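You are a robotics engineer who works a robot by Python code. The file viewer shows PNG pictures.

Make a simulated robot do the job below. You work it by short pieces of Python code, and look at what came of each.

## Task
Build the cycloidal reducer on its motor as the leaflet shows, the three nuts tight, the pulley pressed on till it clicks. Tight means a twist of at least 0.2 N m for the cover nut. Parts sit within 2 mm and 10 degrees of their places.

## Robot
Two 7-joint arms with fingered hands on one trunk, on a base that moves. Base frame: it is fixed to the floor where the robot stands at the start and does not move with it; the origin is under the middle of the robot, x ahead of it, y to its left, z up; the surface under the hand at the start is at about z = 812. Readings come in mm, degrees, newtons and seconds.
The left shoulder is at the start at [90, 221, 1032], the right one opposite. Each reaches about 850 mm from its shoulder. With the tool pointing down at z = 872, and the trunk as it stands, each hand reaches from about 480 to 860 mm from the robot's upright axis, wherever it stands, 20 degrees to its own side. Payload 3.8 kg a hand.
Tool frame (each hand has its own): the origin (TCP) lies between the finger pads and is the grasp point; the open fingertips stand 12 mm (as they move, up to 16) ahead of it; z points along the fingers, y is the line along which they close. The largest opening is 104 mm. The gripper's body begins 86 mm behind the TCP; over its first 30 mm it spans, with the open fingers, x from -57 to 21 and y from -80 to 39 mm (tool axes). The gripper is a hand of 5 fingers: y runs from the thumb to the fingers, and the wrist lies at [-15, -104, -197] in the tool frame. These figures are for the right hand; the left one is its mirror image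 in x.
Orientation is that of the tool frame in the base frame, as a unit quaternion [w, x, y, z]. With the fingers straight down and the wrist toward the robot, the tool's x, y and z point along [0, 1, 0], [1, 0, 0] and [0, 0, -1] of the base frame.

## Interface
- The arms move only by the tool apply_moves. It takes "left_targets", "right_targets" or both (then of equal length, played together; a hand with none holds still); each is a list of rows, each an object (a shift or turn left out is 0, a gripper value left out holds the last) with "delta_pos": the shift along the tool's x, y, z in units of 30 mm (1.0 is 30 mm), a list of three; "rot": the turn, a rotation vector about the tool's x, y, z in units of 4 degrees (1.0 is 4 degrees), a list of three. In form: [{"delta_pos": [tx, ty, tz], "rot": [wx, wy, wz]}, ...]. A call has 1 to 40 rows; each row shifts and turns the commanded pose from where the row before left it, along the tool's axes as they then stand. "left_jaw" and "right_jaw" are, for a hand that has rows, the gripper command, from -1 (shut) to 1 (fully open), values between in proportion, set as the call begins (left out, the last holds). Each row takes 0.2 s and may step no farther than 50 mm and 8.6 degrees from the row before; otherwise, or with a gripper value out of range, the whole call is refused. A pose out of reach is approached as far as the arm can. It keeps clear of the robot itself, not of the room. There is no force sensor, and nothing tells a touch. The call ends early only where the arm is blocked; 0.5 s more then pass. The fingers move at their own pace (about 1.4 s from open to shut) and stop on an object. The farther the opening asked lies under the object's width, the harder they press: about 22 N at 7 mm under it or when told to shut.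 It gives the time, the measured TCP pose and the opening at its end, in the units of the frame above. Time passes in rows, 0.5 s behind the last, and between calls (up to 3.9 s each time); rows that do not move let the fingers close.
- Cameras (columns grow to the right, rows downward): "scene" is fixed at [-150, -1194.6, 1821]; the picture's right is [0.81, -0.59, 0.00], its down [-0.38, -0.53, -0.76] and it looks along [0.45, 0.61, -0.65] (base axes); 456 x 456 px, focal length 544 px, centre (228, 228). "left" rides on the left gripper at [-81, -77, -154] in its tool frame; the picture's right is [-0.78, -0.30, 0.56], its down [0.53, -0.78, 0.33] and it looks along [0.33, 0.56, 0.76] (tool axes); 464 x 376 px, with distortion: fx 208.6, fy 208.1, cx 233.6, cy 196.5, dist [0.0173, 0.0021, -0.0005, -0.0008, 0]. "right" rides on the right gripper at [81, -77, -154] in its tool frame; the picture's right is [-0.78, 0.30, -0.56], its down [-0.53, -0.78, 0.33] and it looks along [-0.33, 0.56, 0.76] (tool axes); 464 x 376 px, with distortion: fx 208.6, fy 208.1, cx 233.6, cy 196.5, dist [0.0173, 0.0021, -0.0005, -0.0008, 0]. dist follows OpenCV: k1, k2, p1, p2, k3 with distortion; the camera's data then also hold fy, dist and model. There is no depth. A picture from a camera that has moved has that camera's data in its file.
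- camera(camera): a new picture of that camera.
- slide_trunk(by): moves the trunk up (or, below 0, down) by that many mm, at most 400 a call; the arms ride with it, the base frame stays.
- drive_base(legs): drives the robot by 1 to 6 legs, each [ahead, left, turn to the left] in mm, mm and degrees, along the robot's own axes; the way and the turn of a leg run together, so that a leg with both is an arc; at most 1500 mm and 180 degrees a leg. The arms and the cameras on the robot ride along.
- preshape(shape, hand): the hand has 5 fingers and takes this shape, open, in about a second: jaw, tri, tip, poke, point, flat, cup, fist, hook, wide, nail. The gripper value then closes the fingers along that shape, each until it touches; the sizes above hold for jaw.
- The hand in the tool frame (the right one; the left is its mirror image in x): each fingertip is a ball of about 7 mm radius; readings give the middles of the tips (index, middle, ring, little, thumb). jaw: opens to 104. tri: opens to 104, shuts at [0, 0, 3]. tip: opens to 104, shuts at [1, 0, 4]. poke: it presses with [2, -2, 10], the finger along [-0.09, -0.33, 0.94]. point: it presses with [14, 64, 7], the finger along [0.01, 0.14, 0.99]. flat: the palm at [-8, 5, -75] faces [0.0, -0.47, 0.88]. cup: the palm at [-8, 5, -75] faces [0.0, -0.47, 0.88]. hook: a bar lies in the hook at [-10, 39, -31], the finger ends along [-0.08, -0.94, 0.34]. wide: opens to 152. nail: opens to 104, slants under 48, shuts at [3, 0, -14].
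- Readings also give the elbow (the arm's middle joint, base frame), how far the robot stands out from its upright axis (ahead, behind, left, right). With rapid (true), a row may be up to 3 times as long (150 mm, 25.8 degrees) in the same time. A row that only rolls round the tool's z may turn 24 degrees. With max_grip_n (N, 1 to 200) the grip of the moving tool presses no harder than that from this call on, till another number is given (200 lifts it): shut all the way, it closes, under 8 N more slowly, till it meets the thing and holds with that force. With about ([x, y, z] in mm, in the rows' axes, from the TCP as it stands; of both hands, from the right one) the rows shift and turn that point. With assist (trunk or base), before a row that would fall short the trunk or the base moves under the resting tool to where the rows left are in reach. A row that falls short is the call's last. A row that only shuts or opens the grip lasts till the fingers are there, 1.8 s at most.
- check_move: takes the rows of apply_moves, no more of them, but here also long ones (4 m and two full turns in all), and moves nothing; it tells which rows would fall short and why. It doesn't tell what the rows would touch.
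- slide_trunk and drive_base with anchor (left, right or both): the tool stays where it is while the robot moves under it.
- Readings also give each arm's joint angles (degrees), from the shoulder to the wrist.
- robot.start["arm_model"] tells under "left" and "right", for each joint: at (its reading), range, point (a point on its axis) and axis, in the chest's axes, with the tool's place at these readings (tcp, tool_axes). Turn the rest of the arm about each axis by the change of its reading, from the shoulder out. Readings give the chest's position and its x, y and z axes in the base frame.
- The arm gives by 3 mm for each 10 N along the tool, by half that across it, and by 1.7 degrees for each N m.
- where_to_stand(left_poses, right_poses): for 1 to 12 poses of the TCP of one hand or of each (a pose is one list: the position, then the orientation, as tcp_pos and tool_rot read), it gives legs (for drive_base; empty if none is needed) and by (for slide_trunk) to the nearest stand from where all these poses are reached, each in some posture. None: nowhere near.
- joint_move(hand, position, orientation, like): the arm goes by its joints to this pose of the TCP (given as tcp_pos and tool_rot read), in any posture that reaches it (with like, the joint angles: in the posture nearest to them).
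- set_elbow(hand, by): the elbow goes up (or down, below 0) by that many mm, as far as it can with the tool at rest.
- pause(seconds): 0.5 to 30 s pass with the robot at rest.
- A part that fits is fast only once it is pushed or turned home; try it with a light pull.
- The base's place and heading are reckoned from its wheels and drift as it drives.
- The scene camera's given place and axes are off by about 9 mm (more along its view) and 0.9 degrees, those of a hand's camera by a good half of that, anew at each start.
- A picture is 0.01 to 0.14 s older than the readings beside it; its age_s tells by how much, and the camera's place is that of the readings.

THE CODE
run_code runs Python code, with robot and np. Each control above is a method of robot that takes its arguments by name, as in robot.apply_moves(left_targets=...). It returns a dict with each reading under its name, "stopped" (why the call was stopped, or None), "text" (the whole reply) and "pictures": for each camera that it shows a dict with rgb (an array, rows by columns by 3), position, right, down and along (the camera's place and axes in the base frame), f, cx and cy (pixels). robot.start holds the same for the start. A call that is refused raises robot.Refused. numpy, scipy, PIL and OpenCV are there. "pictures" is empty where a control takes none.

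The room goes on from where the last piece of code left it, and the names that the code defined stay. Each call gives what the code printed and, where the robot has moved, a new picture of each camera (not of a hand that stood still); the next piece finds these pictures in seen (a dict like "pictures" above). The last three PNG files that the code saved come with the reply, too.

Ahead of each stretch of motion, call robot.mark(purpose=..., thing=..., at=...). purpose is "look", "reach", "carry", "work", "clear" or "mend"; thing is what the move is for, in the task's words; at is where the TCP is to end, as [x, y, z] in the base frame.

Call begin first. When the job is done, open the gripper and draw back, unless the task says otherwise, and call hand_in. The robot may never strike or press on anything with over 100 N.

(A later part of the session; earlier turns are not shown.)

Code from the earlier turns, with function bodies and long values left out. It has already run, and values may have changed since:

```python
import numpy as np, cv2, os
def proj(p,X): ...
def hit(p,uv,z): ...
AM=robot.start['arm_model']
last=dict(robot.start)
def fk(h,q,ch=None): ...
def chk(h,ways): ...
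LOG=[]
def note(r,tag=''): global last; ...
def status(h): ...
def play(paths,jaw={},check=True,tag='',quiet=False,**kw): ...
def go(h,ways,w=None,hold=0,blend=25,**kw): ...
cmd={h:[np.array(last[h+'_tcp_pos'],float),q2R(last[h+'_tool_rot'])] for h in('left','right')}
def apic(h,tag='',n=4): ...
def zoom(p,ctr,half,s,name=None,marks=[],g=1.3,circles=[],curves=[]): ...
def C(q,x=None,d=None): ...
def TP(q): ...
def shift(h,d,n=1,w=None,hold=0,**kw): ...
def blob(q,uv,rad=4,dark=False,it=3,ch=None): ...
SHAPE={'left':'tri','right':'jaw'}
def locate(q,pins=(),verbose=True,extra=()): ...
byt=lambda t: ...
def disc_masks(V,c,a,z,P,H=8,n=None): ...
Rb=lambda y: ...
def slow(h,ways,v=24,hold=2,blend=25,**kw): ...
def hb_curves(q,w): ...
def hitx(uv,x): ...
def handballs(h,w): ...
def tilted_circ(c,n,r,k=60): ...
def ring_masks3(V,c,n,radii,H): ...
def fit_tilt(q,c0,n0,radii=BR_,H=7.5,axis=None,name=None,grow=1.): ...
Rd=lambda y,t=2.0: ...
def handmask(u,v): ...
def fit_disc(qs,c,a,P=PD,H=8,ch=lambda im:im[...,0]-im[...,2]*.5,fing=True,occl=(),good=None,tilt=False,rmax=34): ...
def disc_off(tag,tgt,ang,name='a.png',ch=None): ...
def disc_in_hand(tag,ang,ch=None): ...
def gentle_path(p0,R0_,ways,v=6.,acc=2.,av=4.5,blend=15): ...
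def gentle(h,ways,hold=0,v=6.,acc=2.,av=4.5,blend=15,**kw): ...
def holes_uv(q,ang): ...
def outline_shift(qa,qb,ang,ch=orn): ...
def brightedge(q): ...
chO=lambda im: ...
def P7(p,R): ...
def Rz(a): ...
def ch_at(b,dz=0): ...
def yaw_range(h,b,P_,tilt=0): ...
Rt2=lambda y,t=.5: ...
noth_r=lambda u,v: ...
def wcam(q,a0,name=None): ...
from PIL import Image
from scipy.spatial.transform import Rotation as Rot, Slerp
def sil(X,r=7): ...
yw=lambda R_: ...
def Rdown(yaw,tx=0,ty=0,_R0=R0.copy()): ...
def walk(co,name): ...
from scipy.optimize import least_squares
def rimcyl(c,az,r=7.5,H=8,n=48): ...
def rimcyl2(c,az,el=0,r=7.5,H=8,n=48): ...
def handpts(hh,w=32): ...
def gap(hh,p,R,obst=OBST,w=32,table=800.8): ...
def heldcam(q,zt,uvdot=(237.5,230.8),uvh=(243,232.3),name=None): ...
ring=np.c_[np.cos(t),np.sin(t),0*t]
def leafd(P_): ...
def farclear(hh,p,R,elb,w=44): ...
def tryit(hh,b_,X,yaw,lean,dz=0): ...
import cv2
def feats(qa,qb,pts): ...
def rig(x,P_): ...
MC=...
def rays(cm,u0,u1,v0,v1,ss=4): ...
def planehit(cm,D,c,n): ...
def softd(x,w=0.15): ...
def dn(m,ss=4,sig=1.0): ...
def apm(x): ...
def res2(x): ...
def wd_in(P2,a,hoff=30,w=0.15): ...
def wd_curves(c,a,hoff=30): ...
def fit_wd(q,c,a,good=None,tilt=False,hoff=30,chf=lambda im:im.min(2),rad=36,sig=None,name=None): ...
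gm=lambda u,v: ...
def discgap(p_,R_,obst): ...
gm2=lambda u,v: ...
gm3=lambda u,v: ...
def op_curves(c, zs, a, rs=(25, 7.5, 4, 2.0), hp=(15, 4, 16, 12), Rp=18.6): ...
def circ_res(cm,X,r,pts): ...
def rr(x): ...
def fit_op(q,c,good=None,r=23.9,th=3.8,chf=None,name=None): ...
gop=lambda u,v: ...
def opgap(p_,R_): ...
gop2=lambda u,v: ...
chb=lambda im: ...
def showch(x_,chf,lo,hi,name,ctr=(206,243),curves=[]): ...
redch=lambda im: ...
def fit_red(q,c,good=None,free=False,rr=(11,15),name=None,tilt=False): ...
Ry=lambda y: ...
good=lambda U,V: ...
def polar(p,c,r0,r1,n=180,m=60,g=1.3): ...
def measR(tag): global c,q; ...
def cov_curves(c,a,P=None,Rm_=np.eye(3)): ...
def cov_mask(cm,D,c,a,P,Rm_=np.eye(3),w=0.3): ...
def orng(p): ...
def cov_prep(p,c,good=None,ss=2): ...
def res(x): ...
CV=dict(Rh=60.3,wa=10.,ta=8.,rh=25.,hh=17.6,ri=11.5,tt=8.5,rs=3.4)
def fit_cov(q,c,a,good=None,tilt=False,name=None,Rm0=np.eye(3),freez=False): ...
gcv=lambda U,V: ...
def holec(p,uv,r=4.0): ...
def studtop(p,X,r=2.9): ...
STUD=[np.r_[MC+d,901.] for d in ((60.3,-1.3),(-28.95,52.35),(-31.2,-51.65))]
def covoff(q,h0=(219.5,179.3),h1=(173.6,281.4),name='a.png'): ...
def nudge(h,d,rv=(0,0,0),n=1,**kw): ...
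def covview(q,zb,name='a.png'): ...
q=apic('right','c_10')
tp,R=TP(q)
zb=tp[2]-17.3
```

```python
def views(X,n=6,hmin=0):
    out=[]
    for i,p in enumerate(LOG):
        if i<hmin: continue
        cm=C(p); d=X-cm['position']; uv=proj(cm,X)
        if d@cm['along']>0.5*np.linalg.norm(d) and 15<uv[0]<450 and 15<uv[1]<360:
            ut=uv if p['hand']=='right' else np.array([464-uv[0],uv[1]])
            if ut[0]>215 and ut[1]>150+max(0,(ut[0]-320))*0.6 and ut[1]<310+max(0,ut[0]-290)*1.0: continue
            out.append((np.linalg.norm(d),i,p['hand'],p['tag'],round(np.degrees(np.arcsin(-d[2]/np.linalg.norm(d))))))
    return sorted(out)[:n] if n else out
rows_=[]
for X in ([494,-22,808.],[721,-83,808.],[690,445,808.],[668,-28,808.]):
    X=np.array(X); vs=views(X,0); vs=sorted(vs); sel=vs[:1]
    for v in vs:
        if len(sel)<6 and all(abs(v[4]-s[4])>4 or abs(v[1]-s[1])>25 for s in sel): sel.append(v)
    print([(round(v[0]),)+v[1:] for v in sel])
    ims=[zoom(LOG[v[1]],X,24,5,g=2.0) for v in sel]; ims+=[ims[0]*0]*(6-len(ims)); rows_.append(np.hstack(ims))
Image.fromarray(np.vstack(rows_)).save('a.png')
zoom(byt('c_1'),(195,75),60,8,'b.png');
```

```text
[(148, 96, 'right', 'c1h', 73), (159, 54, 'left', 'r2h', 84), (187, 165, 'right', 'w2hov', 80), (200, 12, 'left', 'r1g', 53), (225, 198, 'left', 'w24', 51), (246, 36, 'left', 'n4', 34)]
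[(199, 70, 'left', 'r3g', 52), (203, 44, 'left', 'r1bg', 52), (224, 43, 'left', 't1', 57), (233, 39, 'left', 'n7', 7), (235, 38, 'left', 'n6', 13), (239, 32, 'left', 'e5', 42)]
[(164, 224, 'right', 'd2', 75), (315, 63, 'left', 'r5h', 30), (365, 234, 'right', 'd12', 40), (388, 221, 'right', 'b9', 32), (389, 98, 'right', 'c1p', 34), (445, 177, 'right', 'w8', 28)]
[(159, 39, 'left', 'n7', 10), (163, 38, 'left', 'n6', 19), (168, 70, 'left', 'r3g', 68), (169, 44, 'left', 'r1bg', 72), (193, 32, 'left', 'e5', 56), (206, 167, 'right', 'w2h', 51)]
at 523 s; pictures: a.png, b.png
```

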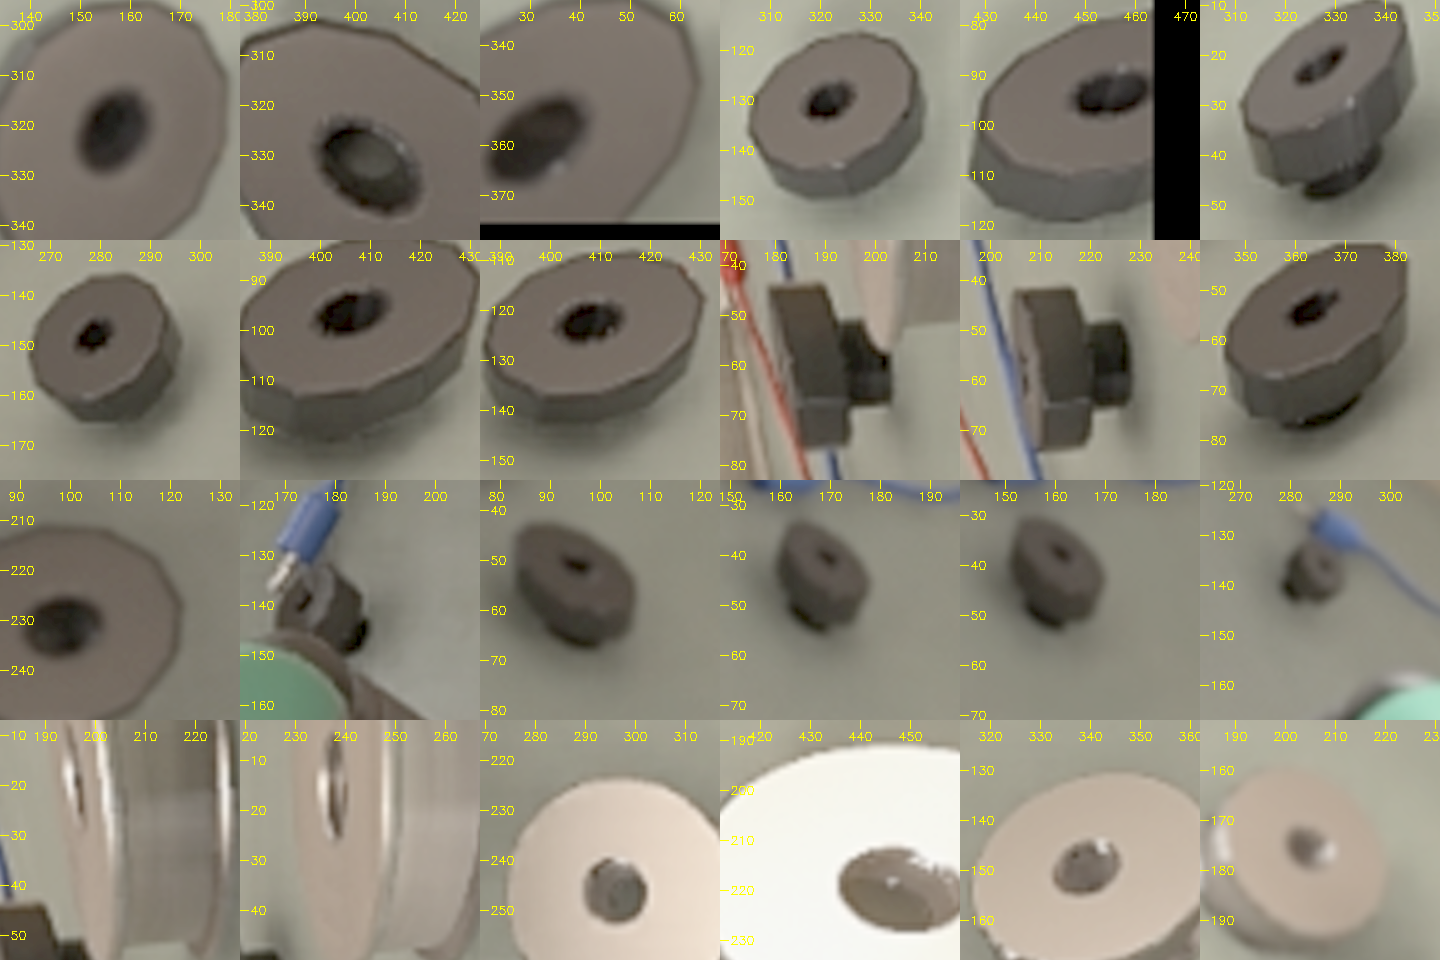

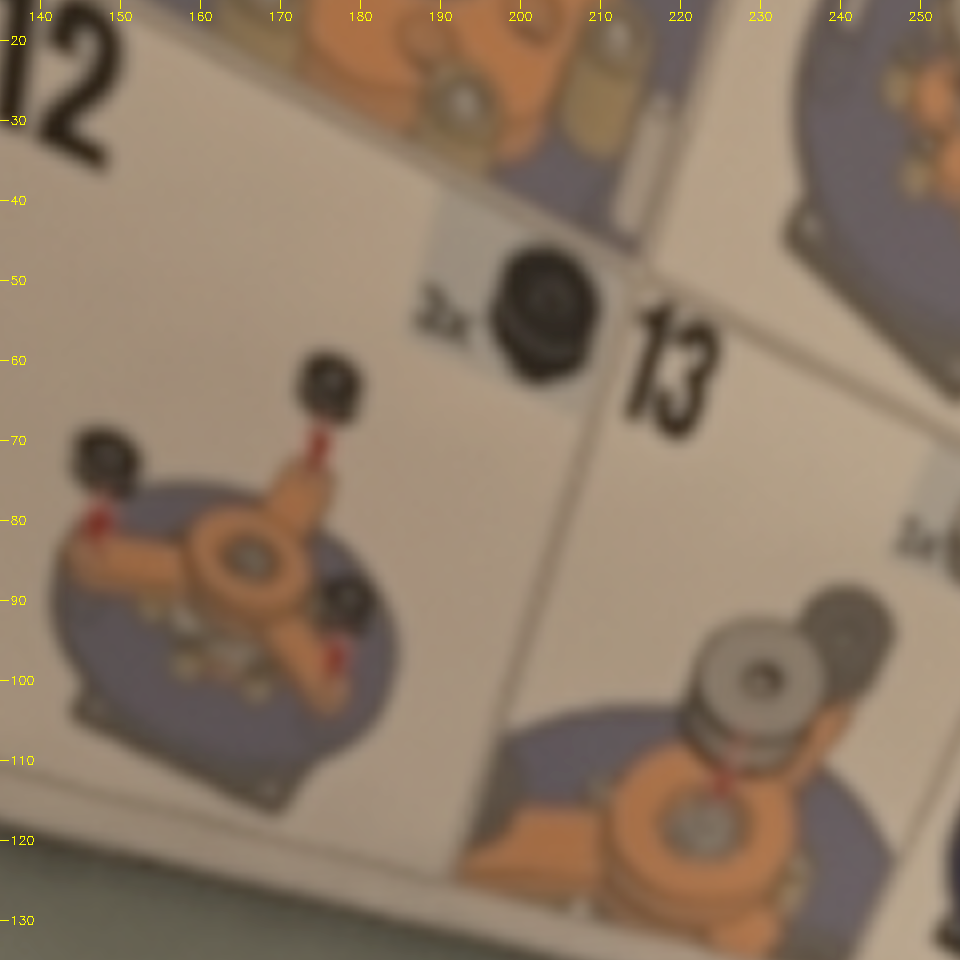

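```python
NV=dict(R=14.,H=17.,hs=8.,rs=7.,ri=3.4)
def poly_d(Q,a,R,n=12):
    th=np.arctan2(Q[...,1],Q[...,0])-np.radians(a); r=np.hypot(Q[...,0],Q[...,1]); t=(th%(2*np.pi/n))-np.pi/n
    return r*np.cos(t)-R*np.cos(np.pi/n)
def nut_curves(c,a,P=None,Rm_=np.eye(3)):
    P=P or NV; t=np.radians(a+np.arange(13)*30); pl=P['R']*np.c_[np.cos(t),np.sin(t),0*t]; Z=lambda z:np.array([0,0,z])
    return [c+cu@Rm_.T for cu in (pl+Z(P['H']),pl+Z(P['hs']),P['ri']*ring+Z(P['H']),P['rs']*ring)]
def nut_masks(cm,D,c,a,P,Rm_=np.eye(3),w=0.2):
    n=Rm_[:,2]; Qt=planehit(cm,D,c+P['H']*n,n)@Rm_
    top=softd(poly_d(Qt,a,P['R']),w); hole=softd(np.linalg.norm(Qt,axis=-1)-P['ri'],w)
    head=softd(np.min([poly_d(planehit(cm,D,c+z*n,n)@Rm_,a,P['R']) for z in np.linspace(P['hs'],P['H'],10)],0),w)
    stem=softd(np.min([np.linalg.norm(planehit(cm,D,c+z*n,n),axis=-1)-P['rs'] for z in np.linspace(0,P['hs'],8)],0),w)
    return top*(1-hole),hole,np.clip(head-top,0,1),stem*(1-head)
def nut_prep(p,c,good=None,ss=3):
    cm=C(p); U=np.array(proj(cm,np.r_[c+20*ring-[0,0,2],c+20*ring+[0,0,20]])); u0,v0=np.maximum(U.min(0).astype(int),0); u1,v1=np.minimum(U.max(0).astype(int)+1,[464,376])
    UU,VV=np.meshgrid(np.arange(u0,u1),np.arange(v0,v1)); ok=np.ones(UU.shape,bool) if good is None else good(UU,VV)
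    return cm,rays(cm,u0,u1,v0,v1,ss),p['rgb'][v0:v1,u0:u1].astype(float),ok,(1.0 if p['hand']=='right' else .55),ss,(UU-UU.mean())/20,(VV-VV.mean())/20
def nut_res(S,c,a,P,Rm_=np.eye(3)):
    cm,D,y,ok,sg,ss,gu,gv=S; ms=[dn(m,ss,sg) for m in nut_masks(cm,D,c,a,P,Rm_)]; bg=1-sum(ms)
    A_=np.stack(ms+[bg,bg*gu,bg*gv],-1)[ok]; Y=y[ok]; k=np.linalg.solve(A_.T@A_+1e-3*np.eye(7),A_.T@Y); return (A_@k-Y).ravel()
N1,N2,N3=np.array([494,-22,800.6]),np.array([721,-83,800.6]),np.array([690,445,800.6])
sets=[(LOG[12],N1,None),(LOG[36],N1,None),(LOG[70],N2,None),(LOG[32],N2,None),(LOG[38],N2,lambda U,V:U>205),(LOG[96],N1,None),(LOG[224],N3,None)]
for p,c_,_ in sets:
    u=blob(p,proj(C(p),c_+[0,0,17]),5,ch=(-1,-1,-1)) if False else None
Image.fromarray(np.hstack([zoom(p,c_+[0,0,9],34,3,g=2,curves=nut_curves(c_,0)) for p,c_,_ in sets])).save('a.png')
```

```text
at 523 s; pictures: a.png
```

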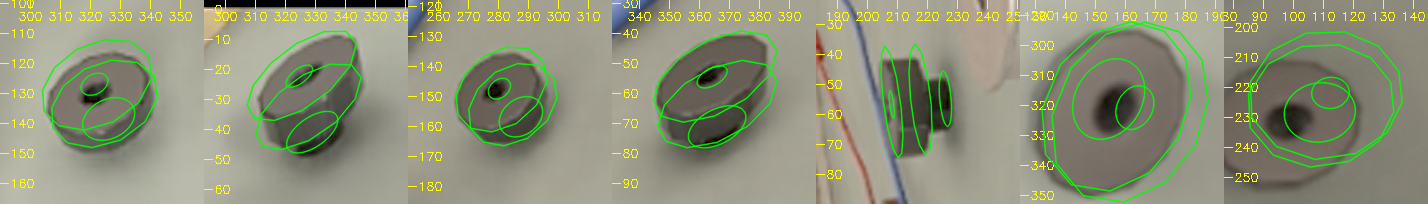

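```python
init=[]
hp=[(322,130.5),(326.5,22),(278.5,148),(363.5,53),None,(156.5,321),(99,231.5)]
for (p,c_,g),u in zip(sets,hp): init.append(np.r_[hit(C(p),u,817.)[:2],800.6] if u else c_+[0,-2,0])
SS=[nut_prep(p,c_,g) for (p,_,g),c_ in zip(sets,init)]
keys=['R','H','hs','rs','ri']; x0=[13.,16.5,7.5,7,3.3]
for i,S in enumerate(SS):
    x0+=[0,0,min(np.arange(0,30,5),key=lambda a:np.sum(nut_res(S,init[i],a,dict(zip(keys,x0[:5])))**2))]
def res(x):
    P=dict(zip(keys,x[:5])); return np.concatenate([nut_res(S,init[i]+[x[5+3*i],x[6+3*i],0],x[7+3*i],P) for i,S in enumerate(SS)])
o=least_squares(res,x0,loss='soft_l1',f_scale=5,max_nfev=15); NV=dict(zip(keys,o.x[:5].round(2))); print(NV)
fits=[(init[i]+[o.x[5+3*i],o.x[6+3*i],0],o.x[7+3*i]) for i in range(len(SS))]
for f in fits: print(f[0].round(1),round(f[1]%30,1))
ims=[zoom(p,c_+[0,0,9],34,5,g=2,curves=nut_curves(c_,a_)) for (p,_,_),(c_,a_) in zip(sets,fits)]+[zoom(byt('r_m6'),fits[-1][0]+[0,0,9],34,5,g=2,curves=nut_curves(*fits[-1]))]
Image.fromarray(np.vstack([np.hstack(ims[:4]),np.hstack(ims[4:])])).save('a.png')
```

```text
{'R': np.float64(12.89), 'H': np.float64(19.89), 'hs': np.float64(10.4), 'rs': np.float64(11.2), 'ri': np.float64(3.63)}
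[492.2 -17.  800.6] 20.1
[495.6 -15.6 800.6] 8.7
[719.6 -80.8 800.6] 12.2
[719.1 -81.1 800.6] 7.6
[719.4 -78.  800.6] 1.1
[492.1 -18.3 800.6] 19.9
[680.6 446.9 800.6] 21.6
at 523 s; pictures: a.png
```

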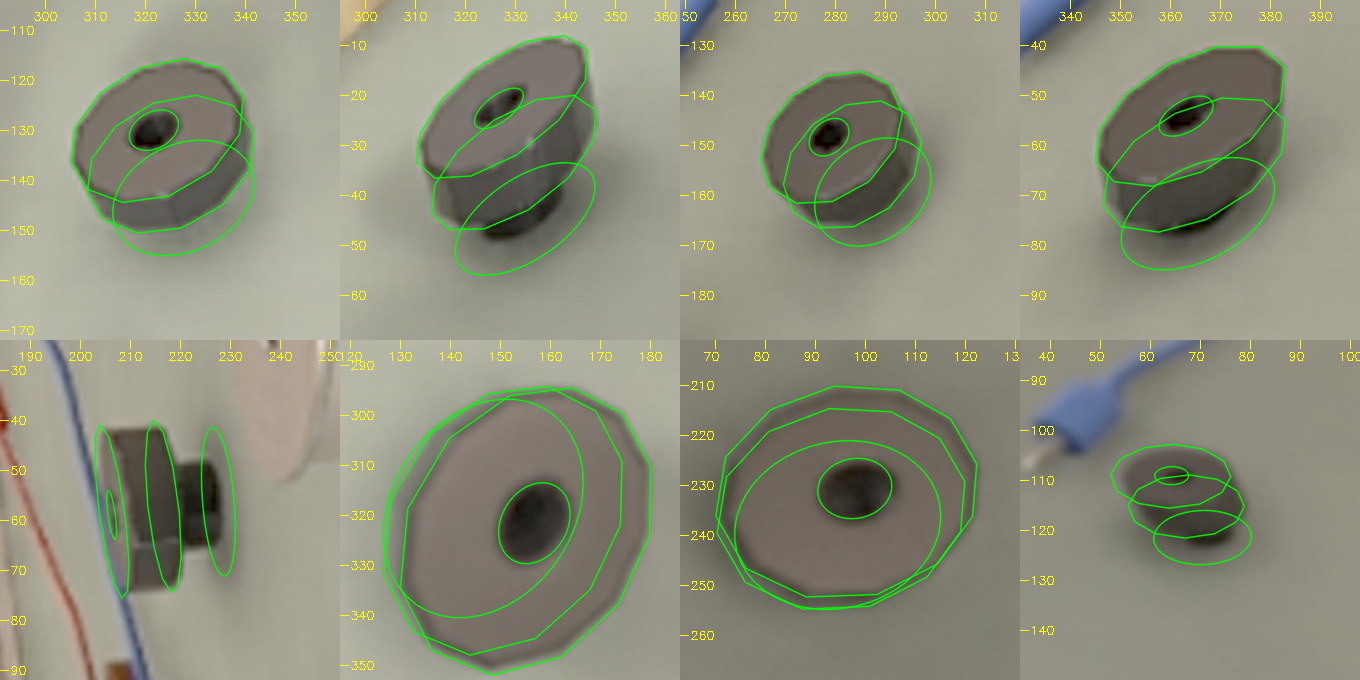

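```python
NV=dict(R=12.9,H=17.,hs=7.,rs=6.8,ri=3.4)
def plan(p,c,half=110,z=806,s=2):
    cm=C(p) if 'hand' in p else p; n=2*half*s; g=(np.arange(n)-n/2)/s
    X=np.stack(np.broadcast_arrays(c[0]-g[:,None],c[1]-g[None,:],np.full((n,n),z)),-1).reshape(-1,3)
    U=np.array(proj(cm,X)).reshape(n,n,2).astype(np.float32); im=cv2.remap(p['rgb'],U[...,0],U[...,1],cv2.INTER_CUBIC)
    im=np.ascontiguousarray((255*(im/255.)**(1/1.5)).astype(np.uint8))
    for x in range(int(c[0]-half)//50*50+50,int(c[0]+half),50): cv2.putText(im,str(x),(2,int(n/2-(x-c[0])*s)+4),0,0.4,(255,255,0),1)
    for y in range(int(c[1]-half)//50*50+50,int(c[1]+half),50): cv2.putText(im,str(y),(int(n/2-(y-c[1])*s)-12,12),0,0.4,(255,255,0),1)
    return im
N1,N2,N3=np.array([492.3,-18.5,800.6]),np.array([720,-81,800.6]),np.array([681.5,447,800.6])
scp=apic('scene')
Image.fromarray(np.vstack([np.hstack([plan(LOG[70],N2),plan(scp,N2),plan(LOG[12],N1)]),np.hstack([plan(byt('d1'),N3),plan(byt('r_m6'),N3),plan(scp,N1)])])).save('a.png')
```

```text
at 523 s; pictures: a.png
```

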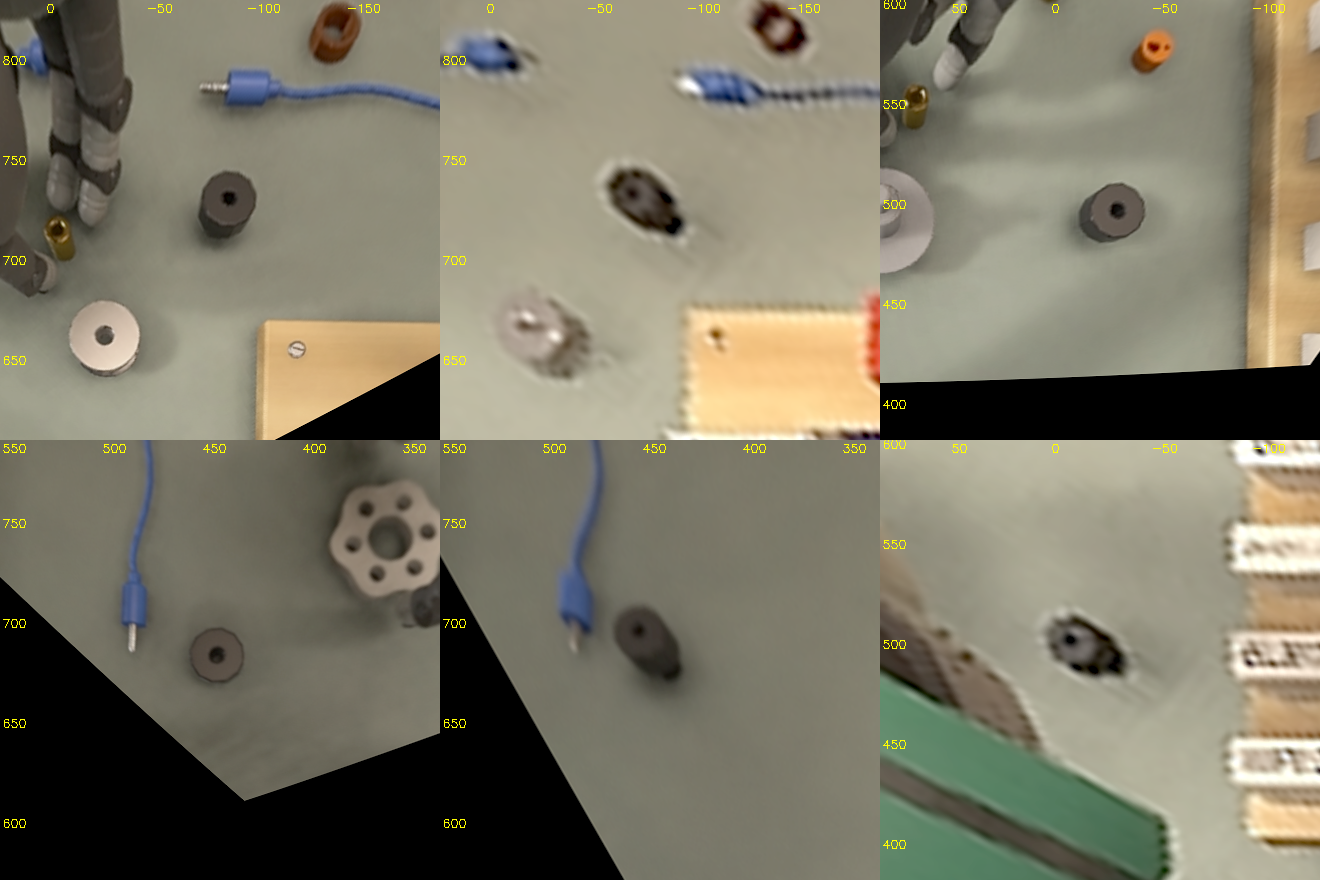

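```python
p,Rc=cmd['right']
for y0 in (60,80,95):
    ways=[(p+[0,0,35],Rc),(np.array([700,-60,880.]),Rdown(10)),(np.r_[N2[:2],822],Rdown(25)),(np.r_[N2[:2],900],Rdown(25)),(np.r_[STUD[0][:2],930],Rdown(y0)),(np.r_[STUD[0][:2],910],Rdown(y0))]+[(np.r_[STUD[0][:2],910],Rdown(y)) for y in np.arange(y0-15,-121,-15)]
    print(y0,chk('right',ways))
```

```text
60 every row is in reach
right fingertips at the last pose, as now bent (base frame): [[567.0, 189.0, 901.0], [574.0, 220.0, 963.0], [561.0, 230.0, 970.0], [551.0, 237.0, 976.0], [597.0, 240.0, 902.0]]
80 every row is in reach
right fingertips at the last pose, as now bent (base frame): [[569.0, 188.0, 901.0], [573.0, 219.0, 963.0], [560.0, 228.0, 970.0], [549.0, 234.0, 976.0], [594.0, 241.0, 902.0]]
95 right hand would fall short: row 5, 6 (row 5: joint 7 at its end (1 is at the shoulder); short by 19.0 mm and 4.0 degrees; another posture of the arm reaches the last pose; with assist the robot looks for a place from which the rows are in reach)
right fingertips at the last pose, as now bent (base frame): [[569.0, 188.0, 901.0], [573.0, 219.0, 963.0], [560.0, 228.0, 970.0], [549.0, 234.0, 976.0], [594.0, 241.0, 902.0]]
at 523 s; pictures: scene
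```

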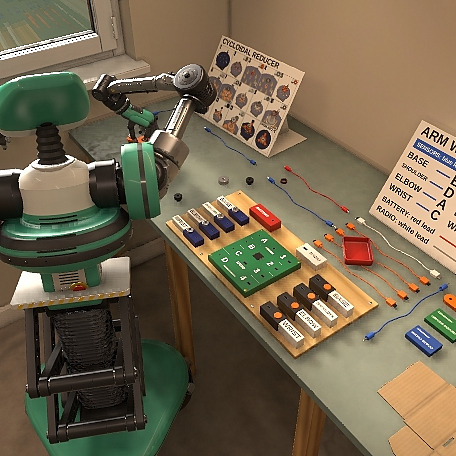

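```python
robot.mark(purpose='clear',thing='cover',at=[540,190,940])
r=play({'right':[tuple(cmd['right'])]},jaw={'right':58},check=False)
p,Rc=cmd['right']
go('right',[(p+[0,0,32],Rc,16),(np.array([560,150,948.]),Rdown(-18))],blend=12)
q=apic('right','c_11'); locate(q)
cur=cov_curves(np.r_[MC,879.3],-1.1,CV)
zoom(q,np.r_[MC,887],80,6,'a.png',curves=cur[:2]+[cu for i,cu in enumerate(cur[4:]) if i%3!=1]+[s+3*ring for s in STUD],g=1.1);
zoom(q,np.r_[MC,887],80,6,'b.png',g=1.1);
```

```text
right tcp [517.9 208.  893.1] err [ 2.9  2.1 -6.4] roterr [-0.05  0.12 -0.43] w 59.0 elbow [563.7, -42.4, 1161.2] q [ 142   36 -122  105  -81  108  -28]
right tcp [561.2 152.6 944.8] err [ 1.2  2.6 -3.2] roterr [-0.35 -0.11 -0.55] w 59.0 elbow [591.2, -127.4, 1165.3] q [ 154   52 -124  117  -89  111  -47]
locate [ 0.34 -0.34  0.4  -0.01 -0.02 -0.  ] rim pts 110 med 0.17 pins []
at 526 s; pictures: scene, right, a.png, b.png
```

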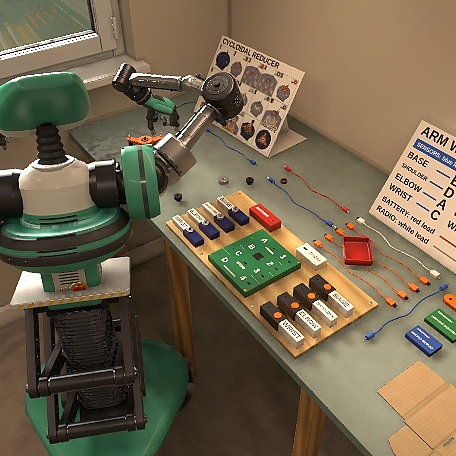

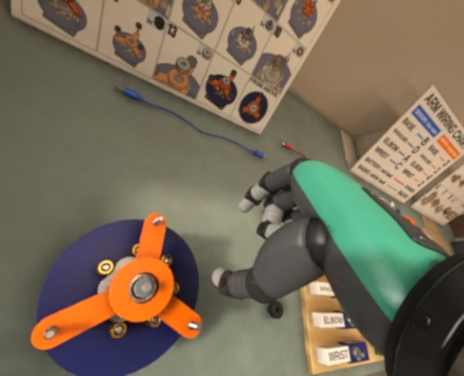

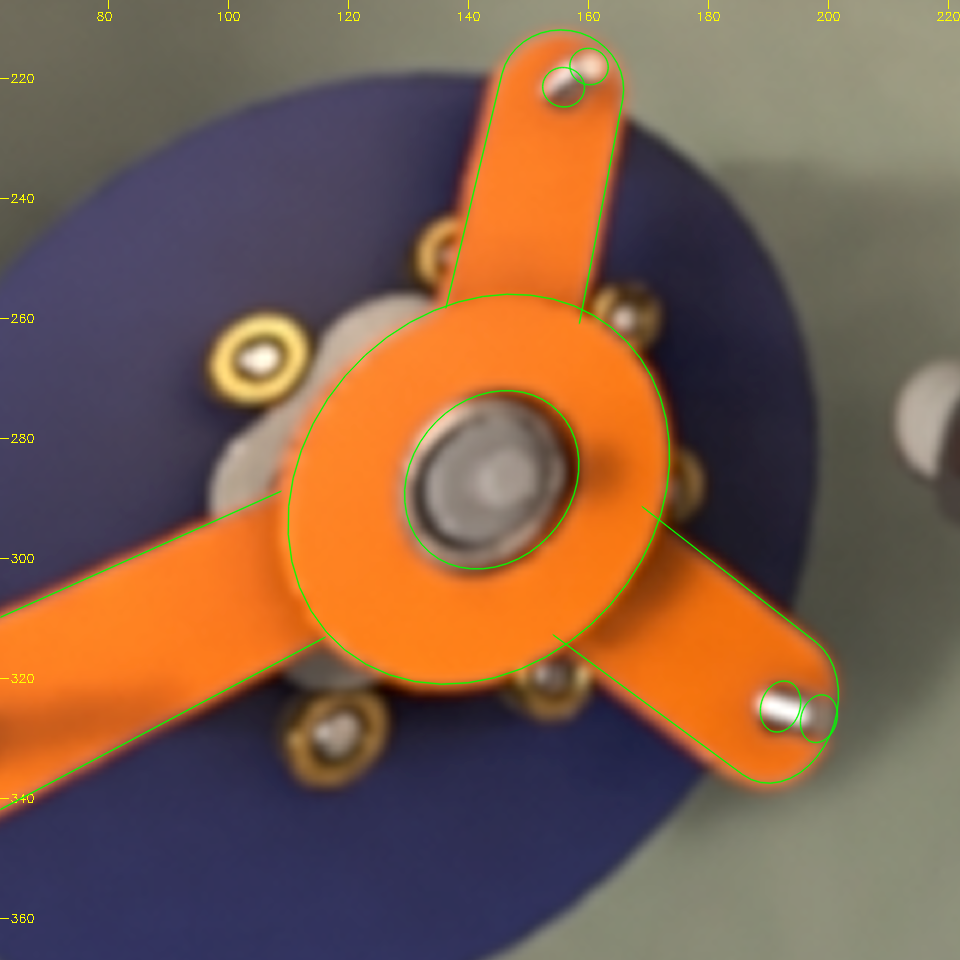

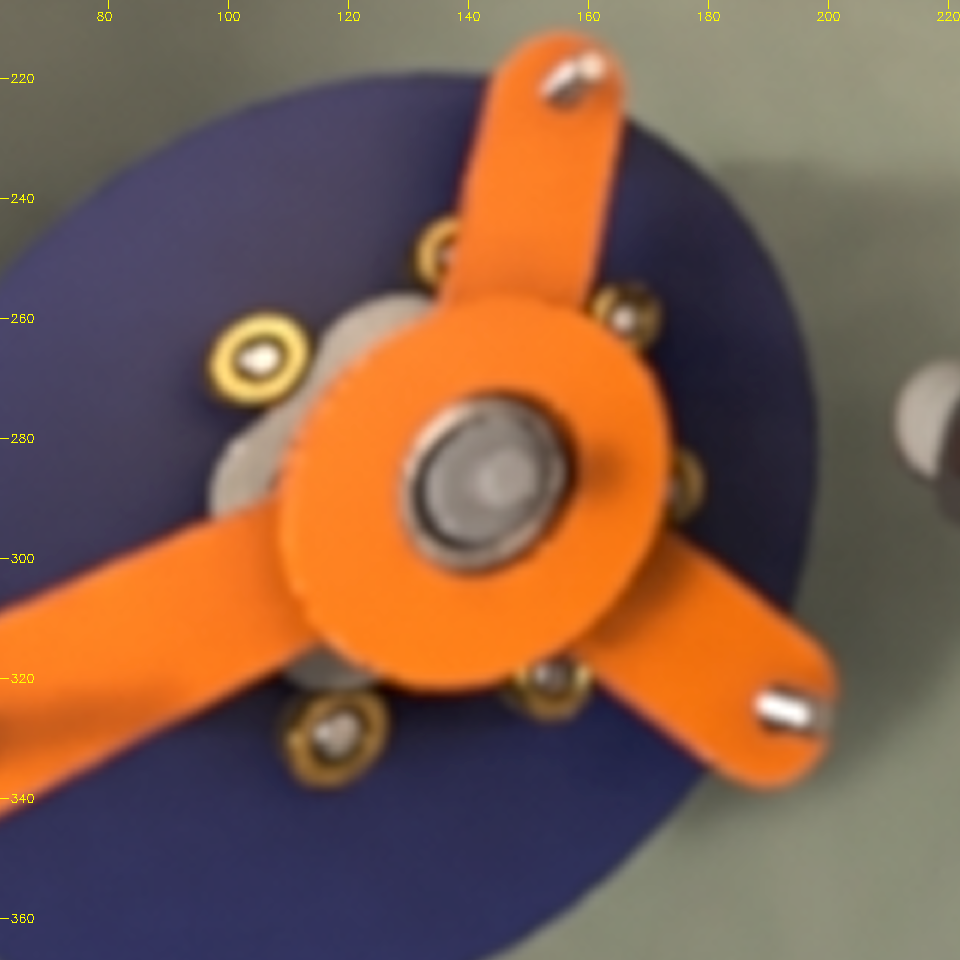

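```python
robot.mark(purpose='reach',thing='first nut',at=[720,-81,816])
go('right',[(np.array([716,-82,868.]),Rdown(25))])
r=robot.preshape(shape='tri',hand='right'); note(r); SHAPE['right']='tri'
q=apic('right','n2_1'); print(q['tips'],q['w'])
def fit_nut(q,c,a=None,good=None,tilt=False,name=None,freez=False,Rm0=np.eye(3)):
    S=nut_prep(q,c,good); cm,D,y,ok,sg,ss,gu,gv=S
    def rs_(c_,a_,Rm_):
        top,hole,side,stem=[dn(m,ss,sg) for m in nut_masks(cm,D,c_,a_,NV,Rm_)]; bg=1-top-hole-side-stem
        A_=np.stack([top,hole,side,stem,bg,bg*gu,bg*gv],-1)[ok]; Y=y[ok]; k=np.linalg.solve(A_.T@A_+1e-3*np.eye(7),A_.T@Y); return (A_@k-Y).ravel()
    Rf=lambda x:Rot.from_rotvec(np.radians([x[3],x[4],0])*tilt).as_matrix()@Rm0
    cf=lambda x:c+[x[0],x[1],x[5]*freez]+(Rm0[:,2]-Rf(x)[:,2])*NV['H']
    os_=[least_squares(lambda x:np.r_[rs_(cf(x),x[2],Rf(x)),0.05*x[3:]],[0,0,a0,0,0,0],loss='soft_l1',f_scale=4,max_nfev=20) for a0 in ((0,10,20) if a is None else (a,))]
    o=min(os_,key=lambda o:o.cost); x=o.x
    if name: zoom(q,cf(x)+[0,0,10],32,12,name,g=2,curves=nut_curves(cf(x),x[2],NV,Rf(x)))
    return cf(x),x[2],x[3:].round(2)
c,a,x=fit_nut(q,N2,name='a.png'); print(c,a,x)
```

```text
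right tcp [718.6 -78.7 865.1] err [ 2.6  3.3 -2.9] roterr [-0.32 -0.07 -0.35] w 59.1 elbow [479.4, -395.9, 927.3] q [ 141  132 -103  134 -121   86 -144]
[[  8.   57.    3.4]
 [ -9.3  52.2   5.4]
 [-25.   -6.1 -55.1]
 [-36.5  -8.8 -61.6]
 [  0.2 -59.4   1.5]] 94.2
[720.99326503 -83.70675129 800.6       ] 6.086735045174186 [0. 0. 0.]
at 531 s; pictures: scene, right, a.png
```

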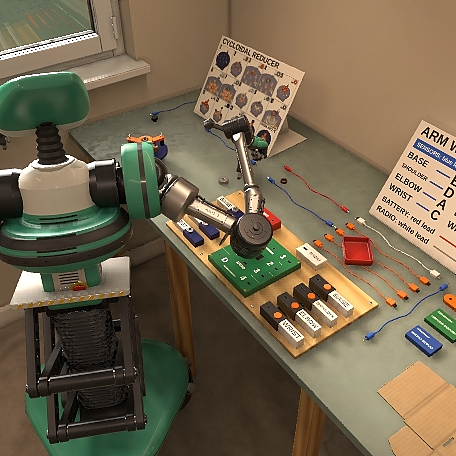

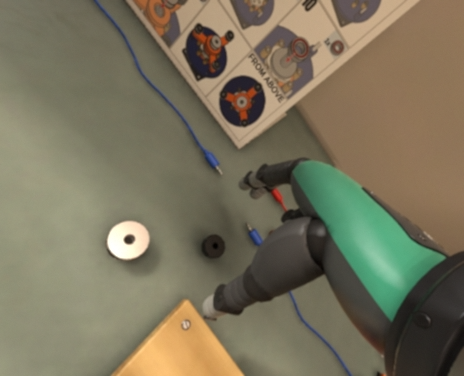

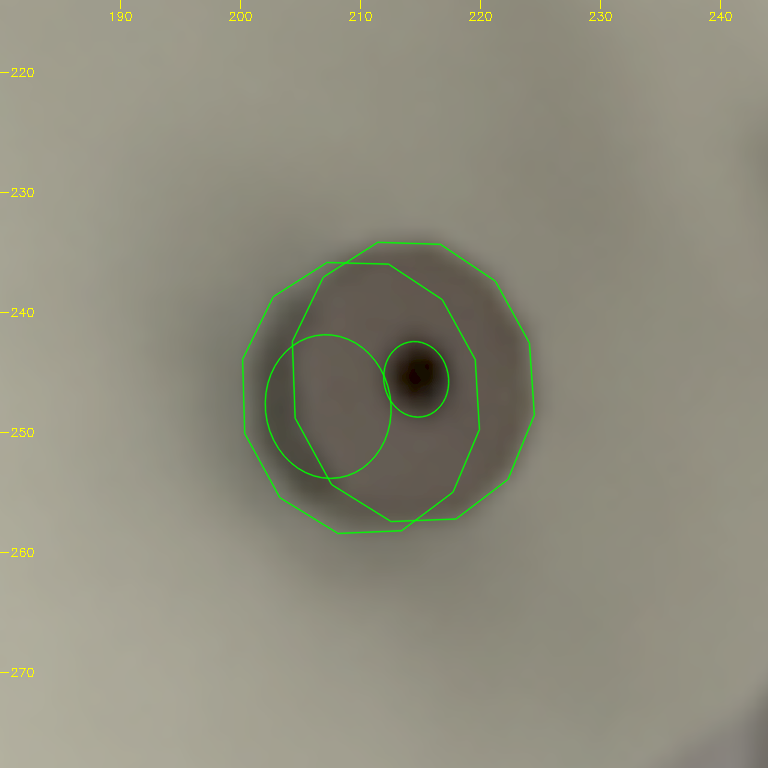

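```python
print(AM['right']['range'])
qn=np.array(last['right_joint angles']); print(qn, fk('right',qn)[0], fk('right',qn)[2][3])
def elbows(h,P_,R_,q0,zs=range(880,1260,30)):
    rg=np.array(AM[h]['range']); out=[]; qq=np.clip(q0,rg[:,0]+.1,rg[:,1]-.1)
    for z in zs:
        def f(q):
            a,b,J=fk(h,q); return np.r_[a-P_,Rot.from_matrix(b.T@R_).as_rotvec()*300,0.2*(J[3][2]-z)]
        s=least_squares(f,qq,bounds=(rg[:,0],rg[:,1]),max_nfev=80); qq=s.x
        if np.linalg.norm(s.fun)<1.5: out.append((fk(h,s.x)[2][3].round(),s.x.round()))
    return out
for y in (25,0,-25):
    print(y)
    for e,qq in elbows('right',np.r_[c[:2],818],Rdown(y),qn): print('  ',e,qq)
zoom(apic('scene'),(255,235),60,7,'a.png');
```

```text
[[-66.0, 170.0], [-23.0, 147.0], [-147.0, 147.0], [2.0, 144.0], [-164.0, 164.0], [-115.0, 115.0], [-172.0, 172.0]]
[ 141.3  132.  -102.7  133.6 -121.    86.4 -143.7] [717.84029891 -78.71533976 866.47548814] [ 480.20124478 -394.68470546  925.53544972]
25
   [ 456. -384.  880.] [ 150.  140. -114.  133. -130.   84. -150.]
   [ 458. -400.  910.] [ 141.  137. -110.  133. -127.   80. -146.]
   [ 461. -412.  940.] [ 133.  135. -107.  133. -124.   75. -142.]
   [ 463. -420.  970.] [ 124.  133. -102.  133. -122.   70. -139.]
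   [ 465. -424. 1000.] [ 115.  132.  -98.  133. -120.   65. -136.]
   [ 466. -425. 1030.] [ 106.  132.  -93.  133. -118.   60. -133.]
   [ 467. -423. 1060.] [  97.  132.  -88.  133. -117.   55. -130.]
   [ 468. -417. 1090.] [  88.  132.  -83.  133. -115.   50. -127.]
   [ 469. -407. 1120.] [  78.  133.  -78.  133. -114.   45. -123.]
   [ 470. -394. 1150.] [  69.  135.  -73.  133. -113.   39. -120.]
   [ 470. -375. 1180.] [  60.  137.  -69.  133. -113.   33. -115.]
   [ 469. -351. 1210.] [  50.  140.  -65.  133. -114.   27. -110.]
   [ 468. -317. 1240.] [  40.  144.  -62.  133. -118.   19. -100.]
0
   [ 482. -367.  880.] [ 155.  135. -122.  135. -144.   99. -122.]
   [ 487. -382.  910.] [ 146.  131. -117.  135. -140.   95. -117.]
   [ 491. -394.  940.] [ 137.  129. -112.  135. -137.   91. -113.]
   [ 494. -401.  970.] [ 127.  127. -106.  135. -133.   87. -109.]
   [ 497. -405. 1000.] [ 117.  125. -100.  135. -131.   83. -105.]
   [ 498. -406. 1030.] [ 106.  124.  -93.  135. -128.   79. -101.]
   [ 499. -403. 1060.] [  95.  125.  -86.  135. -126.   74.  -98.]
   [ 500. -397. 1090.] [  85.  125.  -79.  135. -124.   70.  -95.]
   [ 499. -388. 1120.] [  74.  127.  -72.  135. -122.   65.  -91.]
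   [ 497. -375. 1150.] [  64.  129.  -66.  135. -120.   59.  -88.]
   [ 495. -357. 1180.] [  54.  133.  -61.  135. -119.   54.  -84.]
   [ 491. -333. 1210.] [  45.  137.  -56.  135. -118.   48.  -79.]
   [ 485. -300. 1240.] [  35.  142.  -52.  135. -117.   40.  -74.]
-25
   [ 524. -350.  910.] [ 156.  124. -128.  132. -146.  113.  -93.]
   [ 530. -361.  940.] [ 145.  120. -122.  132. -140.  110.  -88.]
   [ 534. -368.  970.] [ 134.  117. -114.  132. -136.  106.  -83.]
   [ 537. -372. 1000.] [ 120.  115. -104.  132. -131.  102.  -79.]
   [ 539. -372. 1030.] [ 106.  114.  -92.  132. -127.   98.  -76.]
   [ 539. -369. 1060.] [  91.  115.  -81.  132. -124.   93.  -73.]
   [ 539. -363. 1090.] [  77.  116.  -70.  132. -121.   88.  -69.]
   [ 537. -354. 1120.] [  64.  119.  -61.  132. -117.   83.  -67.]
   [ 533. -341. 1150.] [  53.  122.  -54.  132. -114.   78.  -64.]
   [ 528. -323. 1180.] [  43.  127.  -48.  132. -111.   72.  -61.]
   [ 520. -299. 1210.] [  35.  132.  -44.  132. -108.   65.  -59.]
   [ 509. -267. 1240.] [  26.  139.  -41.  132. -104.   57.  -56.]
at 533 s; pictures: a.png
```

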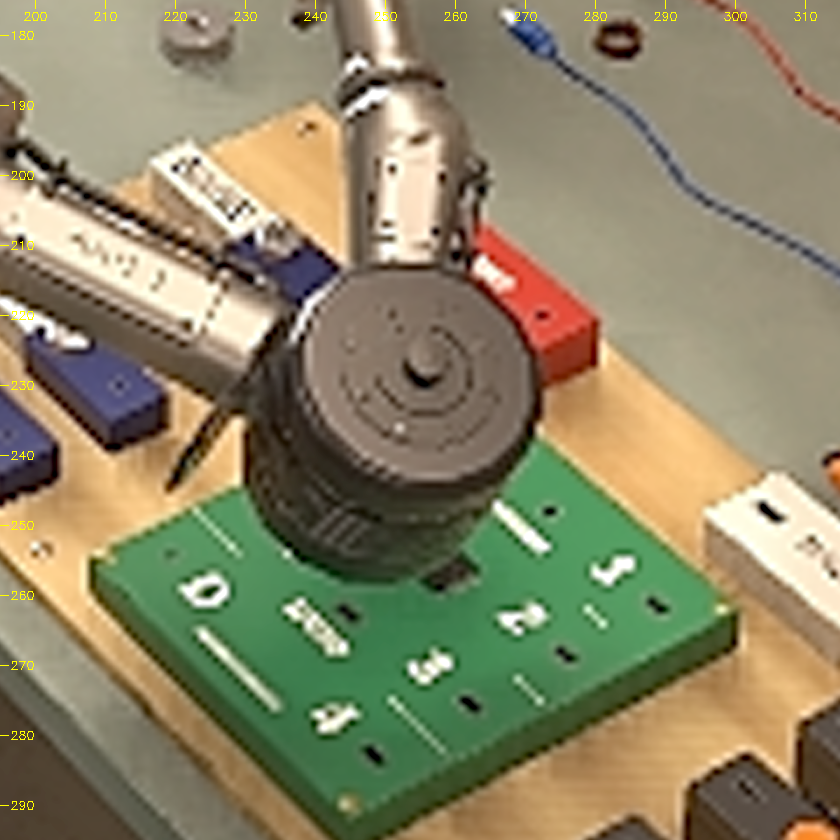

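```python
r=robot.set_elbow(hand='right',by=150); note(r); status('right')
q=apic('right','n2_2'); c,a,x=fit_nut(q,c,a); print(c,a,x)
tp,R=TP(q); d=np.r_[c[:2],824]-(tp+R@np.array([0,-2.0,4.0])); print(d)
p,Rc=cmd['right']
go('right',[(p+d,Rc,16)],w=40,max_grip_n=5)
q=apic('right','n2_3'); print(q['tips'][[0,1,4]],q['w'])
c,a,x=fit_nut(q,c,a,name='a.png',good=lambda U,V:(V<252)&(V>216)); tp,R=TP(q); print(c,a,x,R.T@(c+[0,0,12]-tp))
```

```text
right tcp [718.4 -78.8 865. ] err [ 2.4  3.2 -3. ] roterr [-0.32 -0.07 -0.35] w 96.2 elbow [468.4, -422.9, 1072.2] q [  95  132  -77  134 -108   61 -132]
[720.92629564 -83.89538437 800.6       ] 6.301587467026795 [0. 0. 0.]
[  5.47485754  -3.97507901 -37.89648554]
right tcp [724.5 -83.5 827.7] err [ 3.   2.5 -2.4] roterr [-0.32 -0.07 -0.35] w 40.6 elbow [469.9, -419.9, 1073.5] q [  93  132  -84  133 -114   55 -129]
[[  7.9  26.5   4.1]
 [ -9.6  27.3   4.2]
 [  0.6 -27.3   3.6]] 40.6
[722.1557082  -84.13853208 800.6       ] -2.559910021636073 [0. 0. 0.] [ 0.1719709  -2.8134419  15.25645959]
at 541 s; pictures: scene, right, a.png
```

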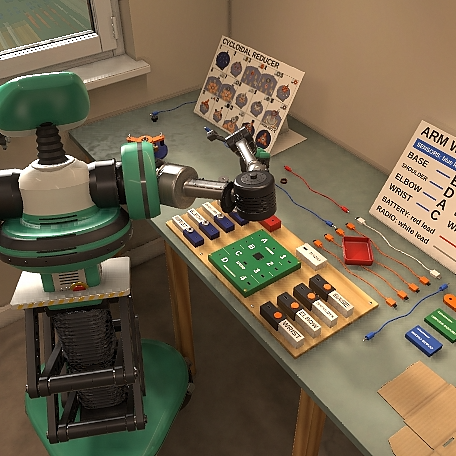

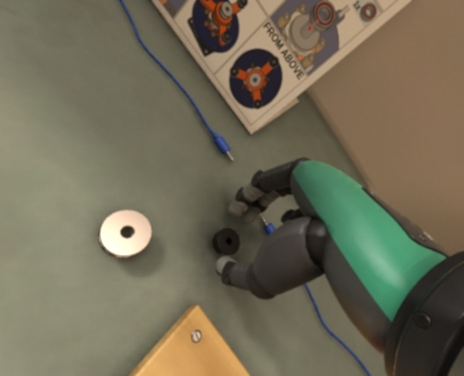

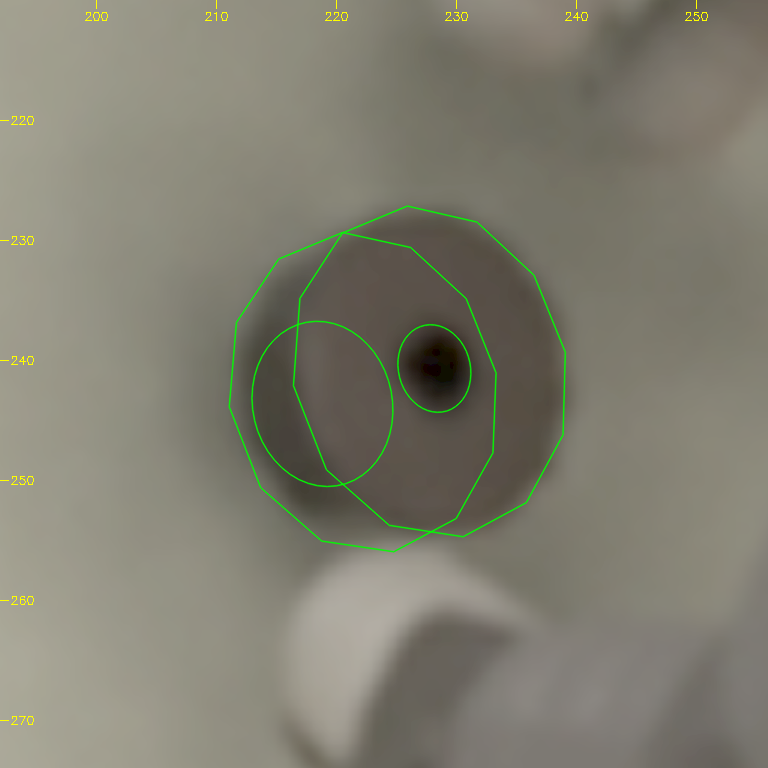

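```python
NV=dict(R=12.6,H=16.6,hs=7.,rs=6.8,ri=3.3)
d=R@np.array([0.4,-0.8,0]); shift('right',[d[0],d[1],-11.6],n=3)
q=apic('right','n2_4'); gn=lambda U,V:(V<248)&(V>222)
c,a,x=fit_nut(q,c,a,good=gn); tp,R=TP(q); print(c,a,R.T@(c+[0,0,12]-tp))
r=play({'right':[tuple(cmd['right'])]},jaw={'right':12},check=False,max_grip_n=5)
q=apic('right','n2_5'); print(q['tips'][[0,1,4]],q['w'])
c,a,x=fit_nut(q,c,a,name='a.png',good=gn); tp,R=TP(q); print(c,a,x,R.T@(c+[0,0,12]-tp))
```

```text
right tcp [722.9 -83.6 815.3] err [ 2.3  2.3 -3.2] roterr [-0.32 -0.07 -0.35] w 40.6 elbow [469.8, -418.5, 1074.1] q [  93  132  -86  133 -117   53 -128]
[722.25613277 -84.13584433 800.6       ] 2.1169478251584675 [-0.13178977 -0.32827918  2.68188772]
right tcp [722.6 -83.8 815.6] err [ 2.   2.1 -2.9] roterr [-0.32 -0.07 -0.35] w 20.4 elbow [469.5, -418.8, 1073.9] q [  93  132  -86  133 -117   53 -128]
[[  8.7  17.2   5. ]
 [ -8.6  16.4   3.6]
 [  0.3 -18.2   2.7]] 20.4
[723.86795447 -83.35565845 800.6       ] 7.092311004989862 [0. 0. 0.] [-0.06979451  1.82776086  2.9901128 ]
at 543 s; pictures: scene, right, a.png
```

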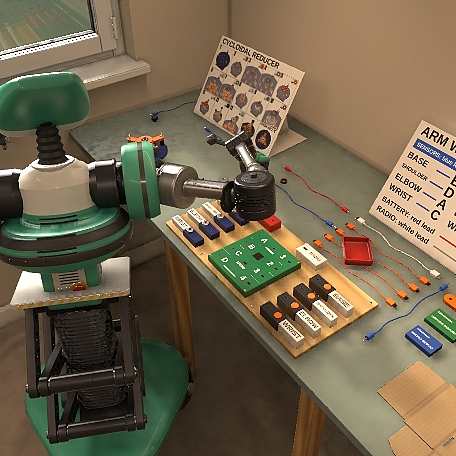

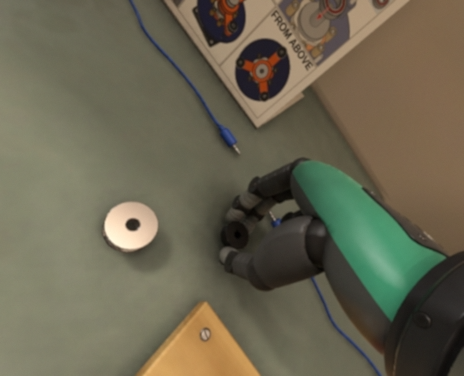

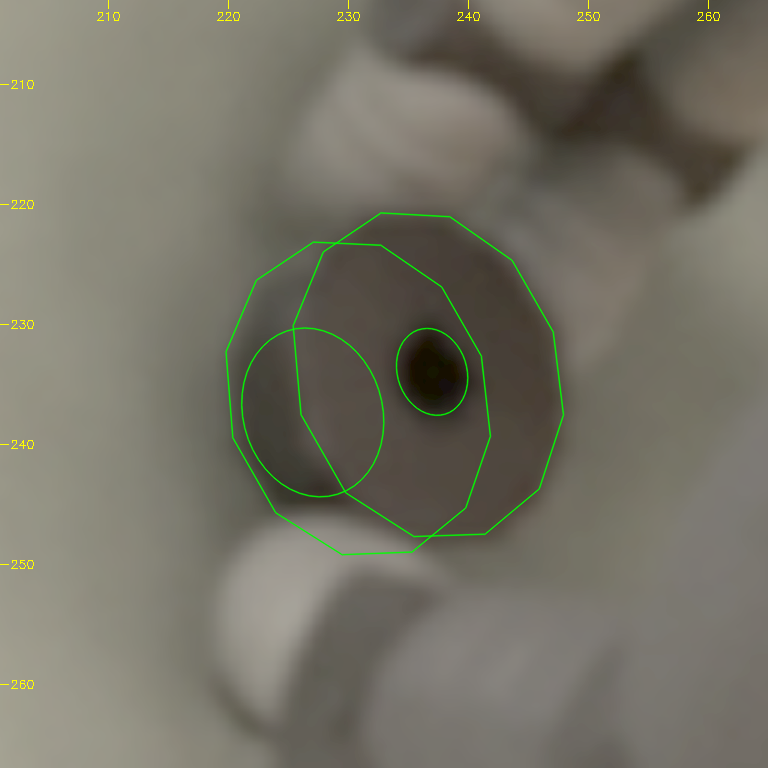

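```python
robot.mark(purpose='carry',thing='first nut',at=[578,210,908])
NIN=R.T@(c-tp); qn5=q; print(NIN)
p,Rc=cmd['right']
gentle('right',[(p+[0,0,16],Rc),(p+[-6,10,36],Rdown(28))],v=10,acc=3)
q=apic('right','n2_6'); print(q['tips'][[0,1,4]],q['w']); tp,R=TP(q)
c,a,x=fit_nut(q,tp+R@NIN,a+3,name='a.png',good=gn,tilt=True); print(c-(tp+R@NIN),a,x)
Image.fromarray(np.hstack([zoom(qn5,(235,235),30,10,g=2.2),zoom(q,(235,235),30,10,g=2.2)])).save('b.png')
```

```text
[-8.49763507e-03  1.84277673e+00  1.49899468e+01]
rows 7
right tcp [716.2 -74.3 850.5] err [ 1.6  1.6 -4. ] roterr [-0.1   0.06 -0.26] w 21.3 elbow [465.9, -420.2, 1071.1] q [  94  132  -79  134 -109   57 -134]
[[  8.7  17.2   5. ]
 [ -8.6  16.4   3.6]
 [ -0.3 -18.1   2.4]] 21.3
[2.98104842 0.2211283  0.22641297] 12.49164171264617 [ 3.07 -8.96  0.  ]
at 545 s; pictures: scene, right, a.png, b.png
```

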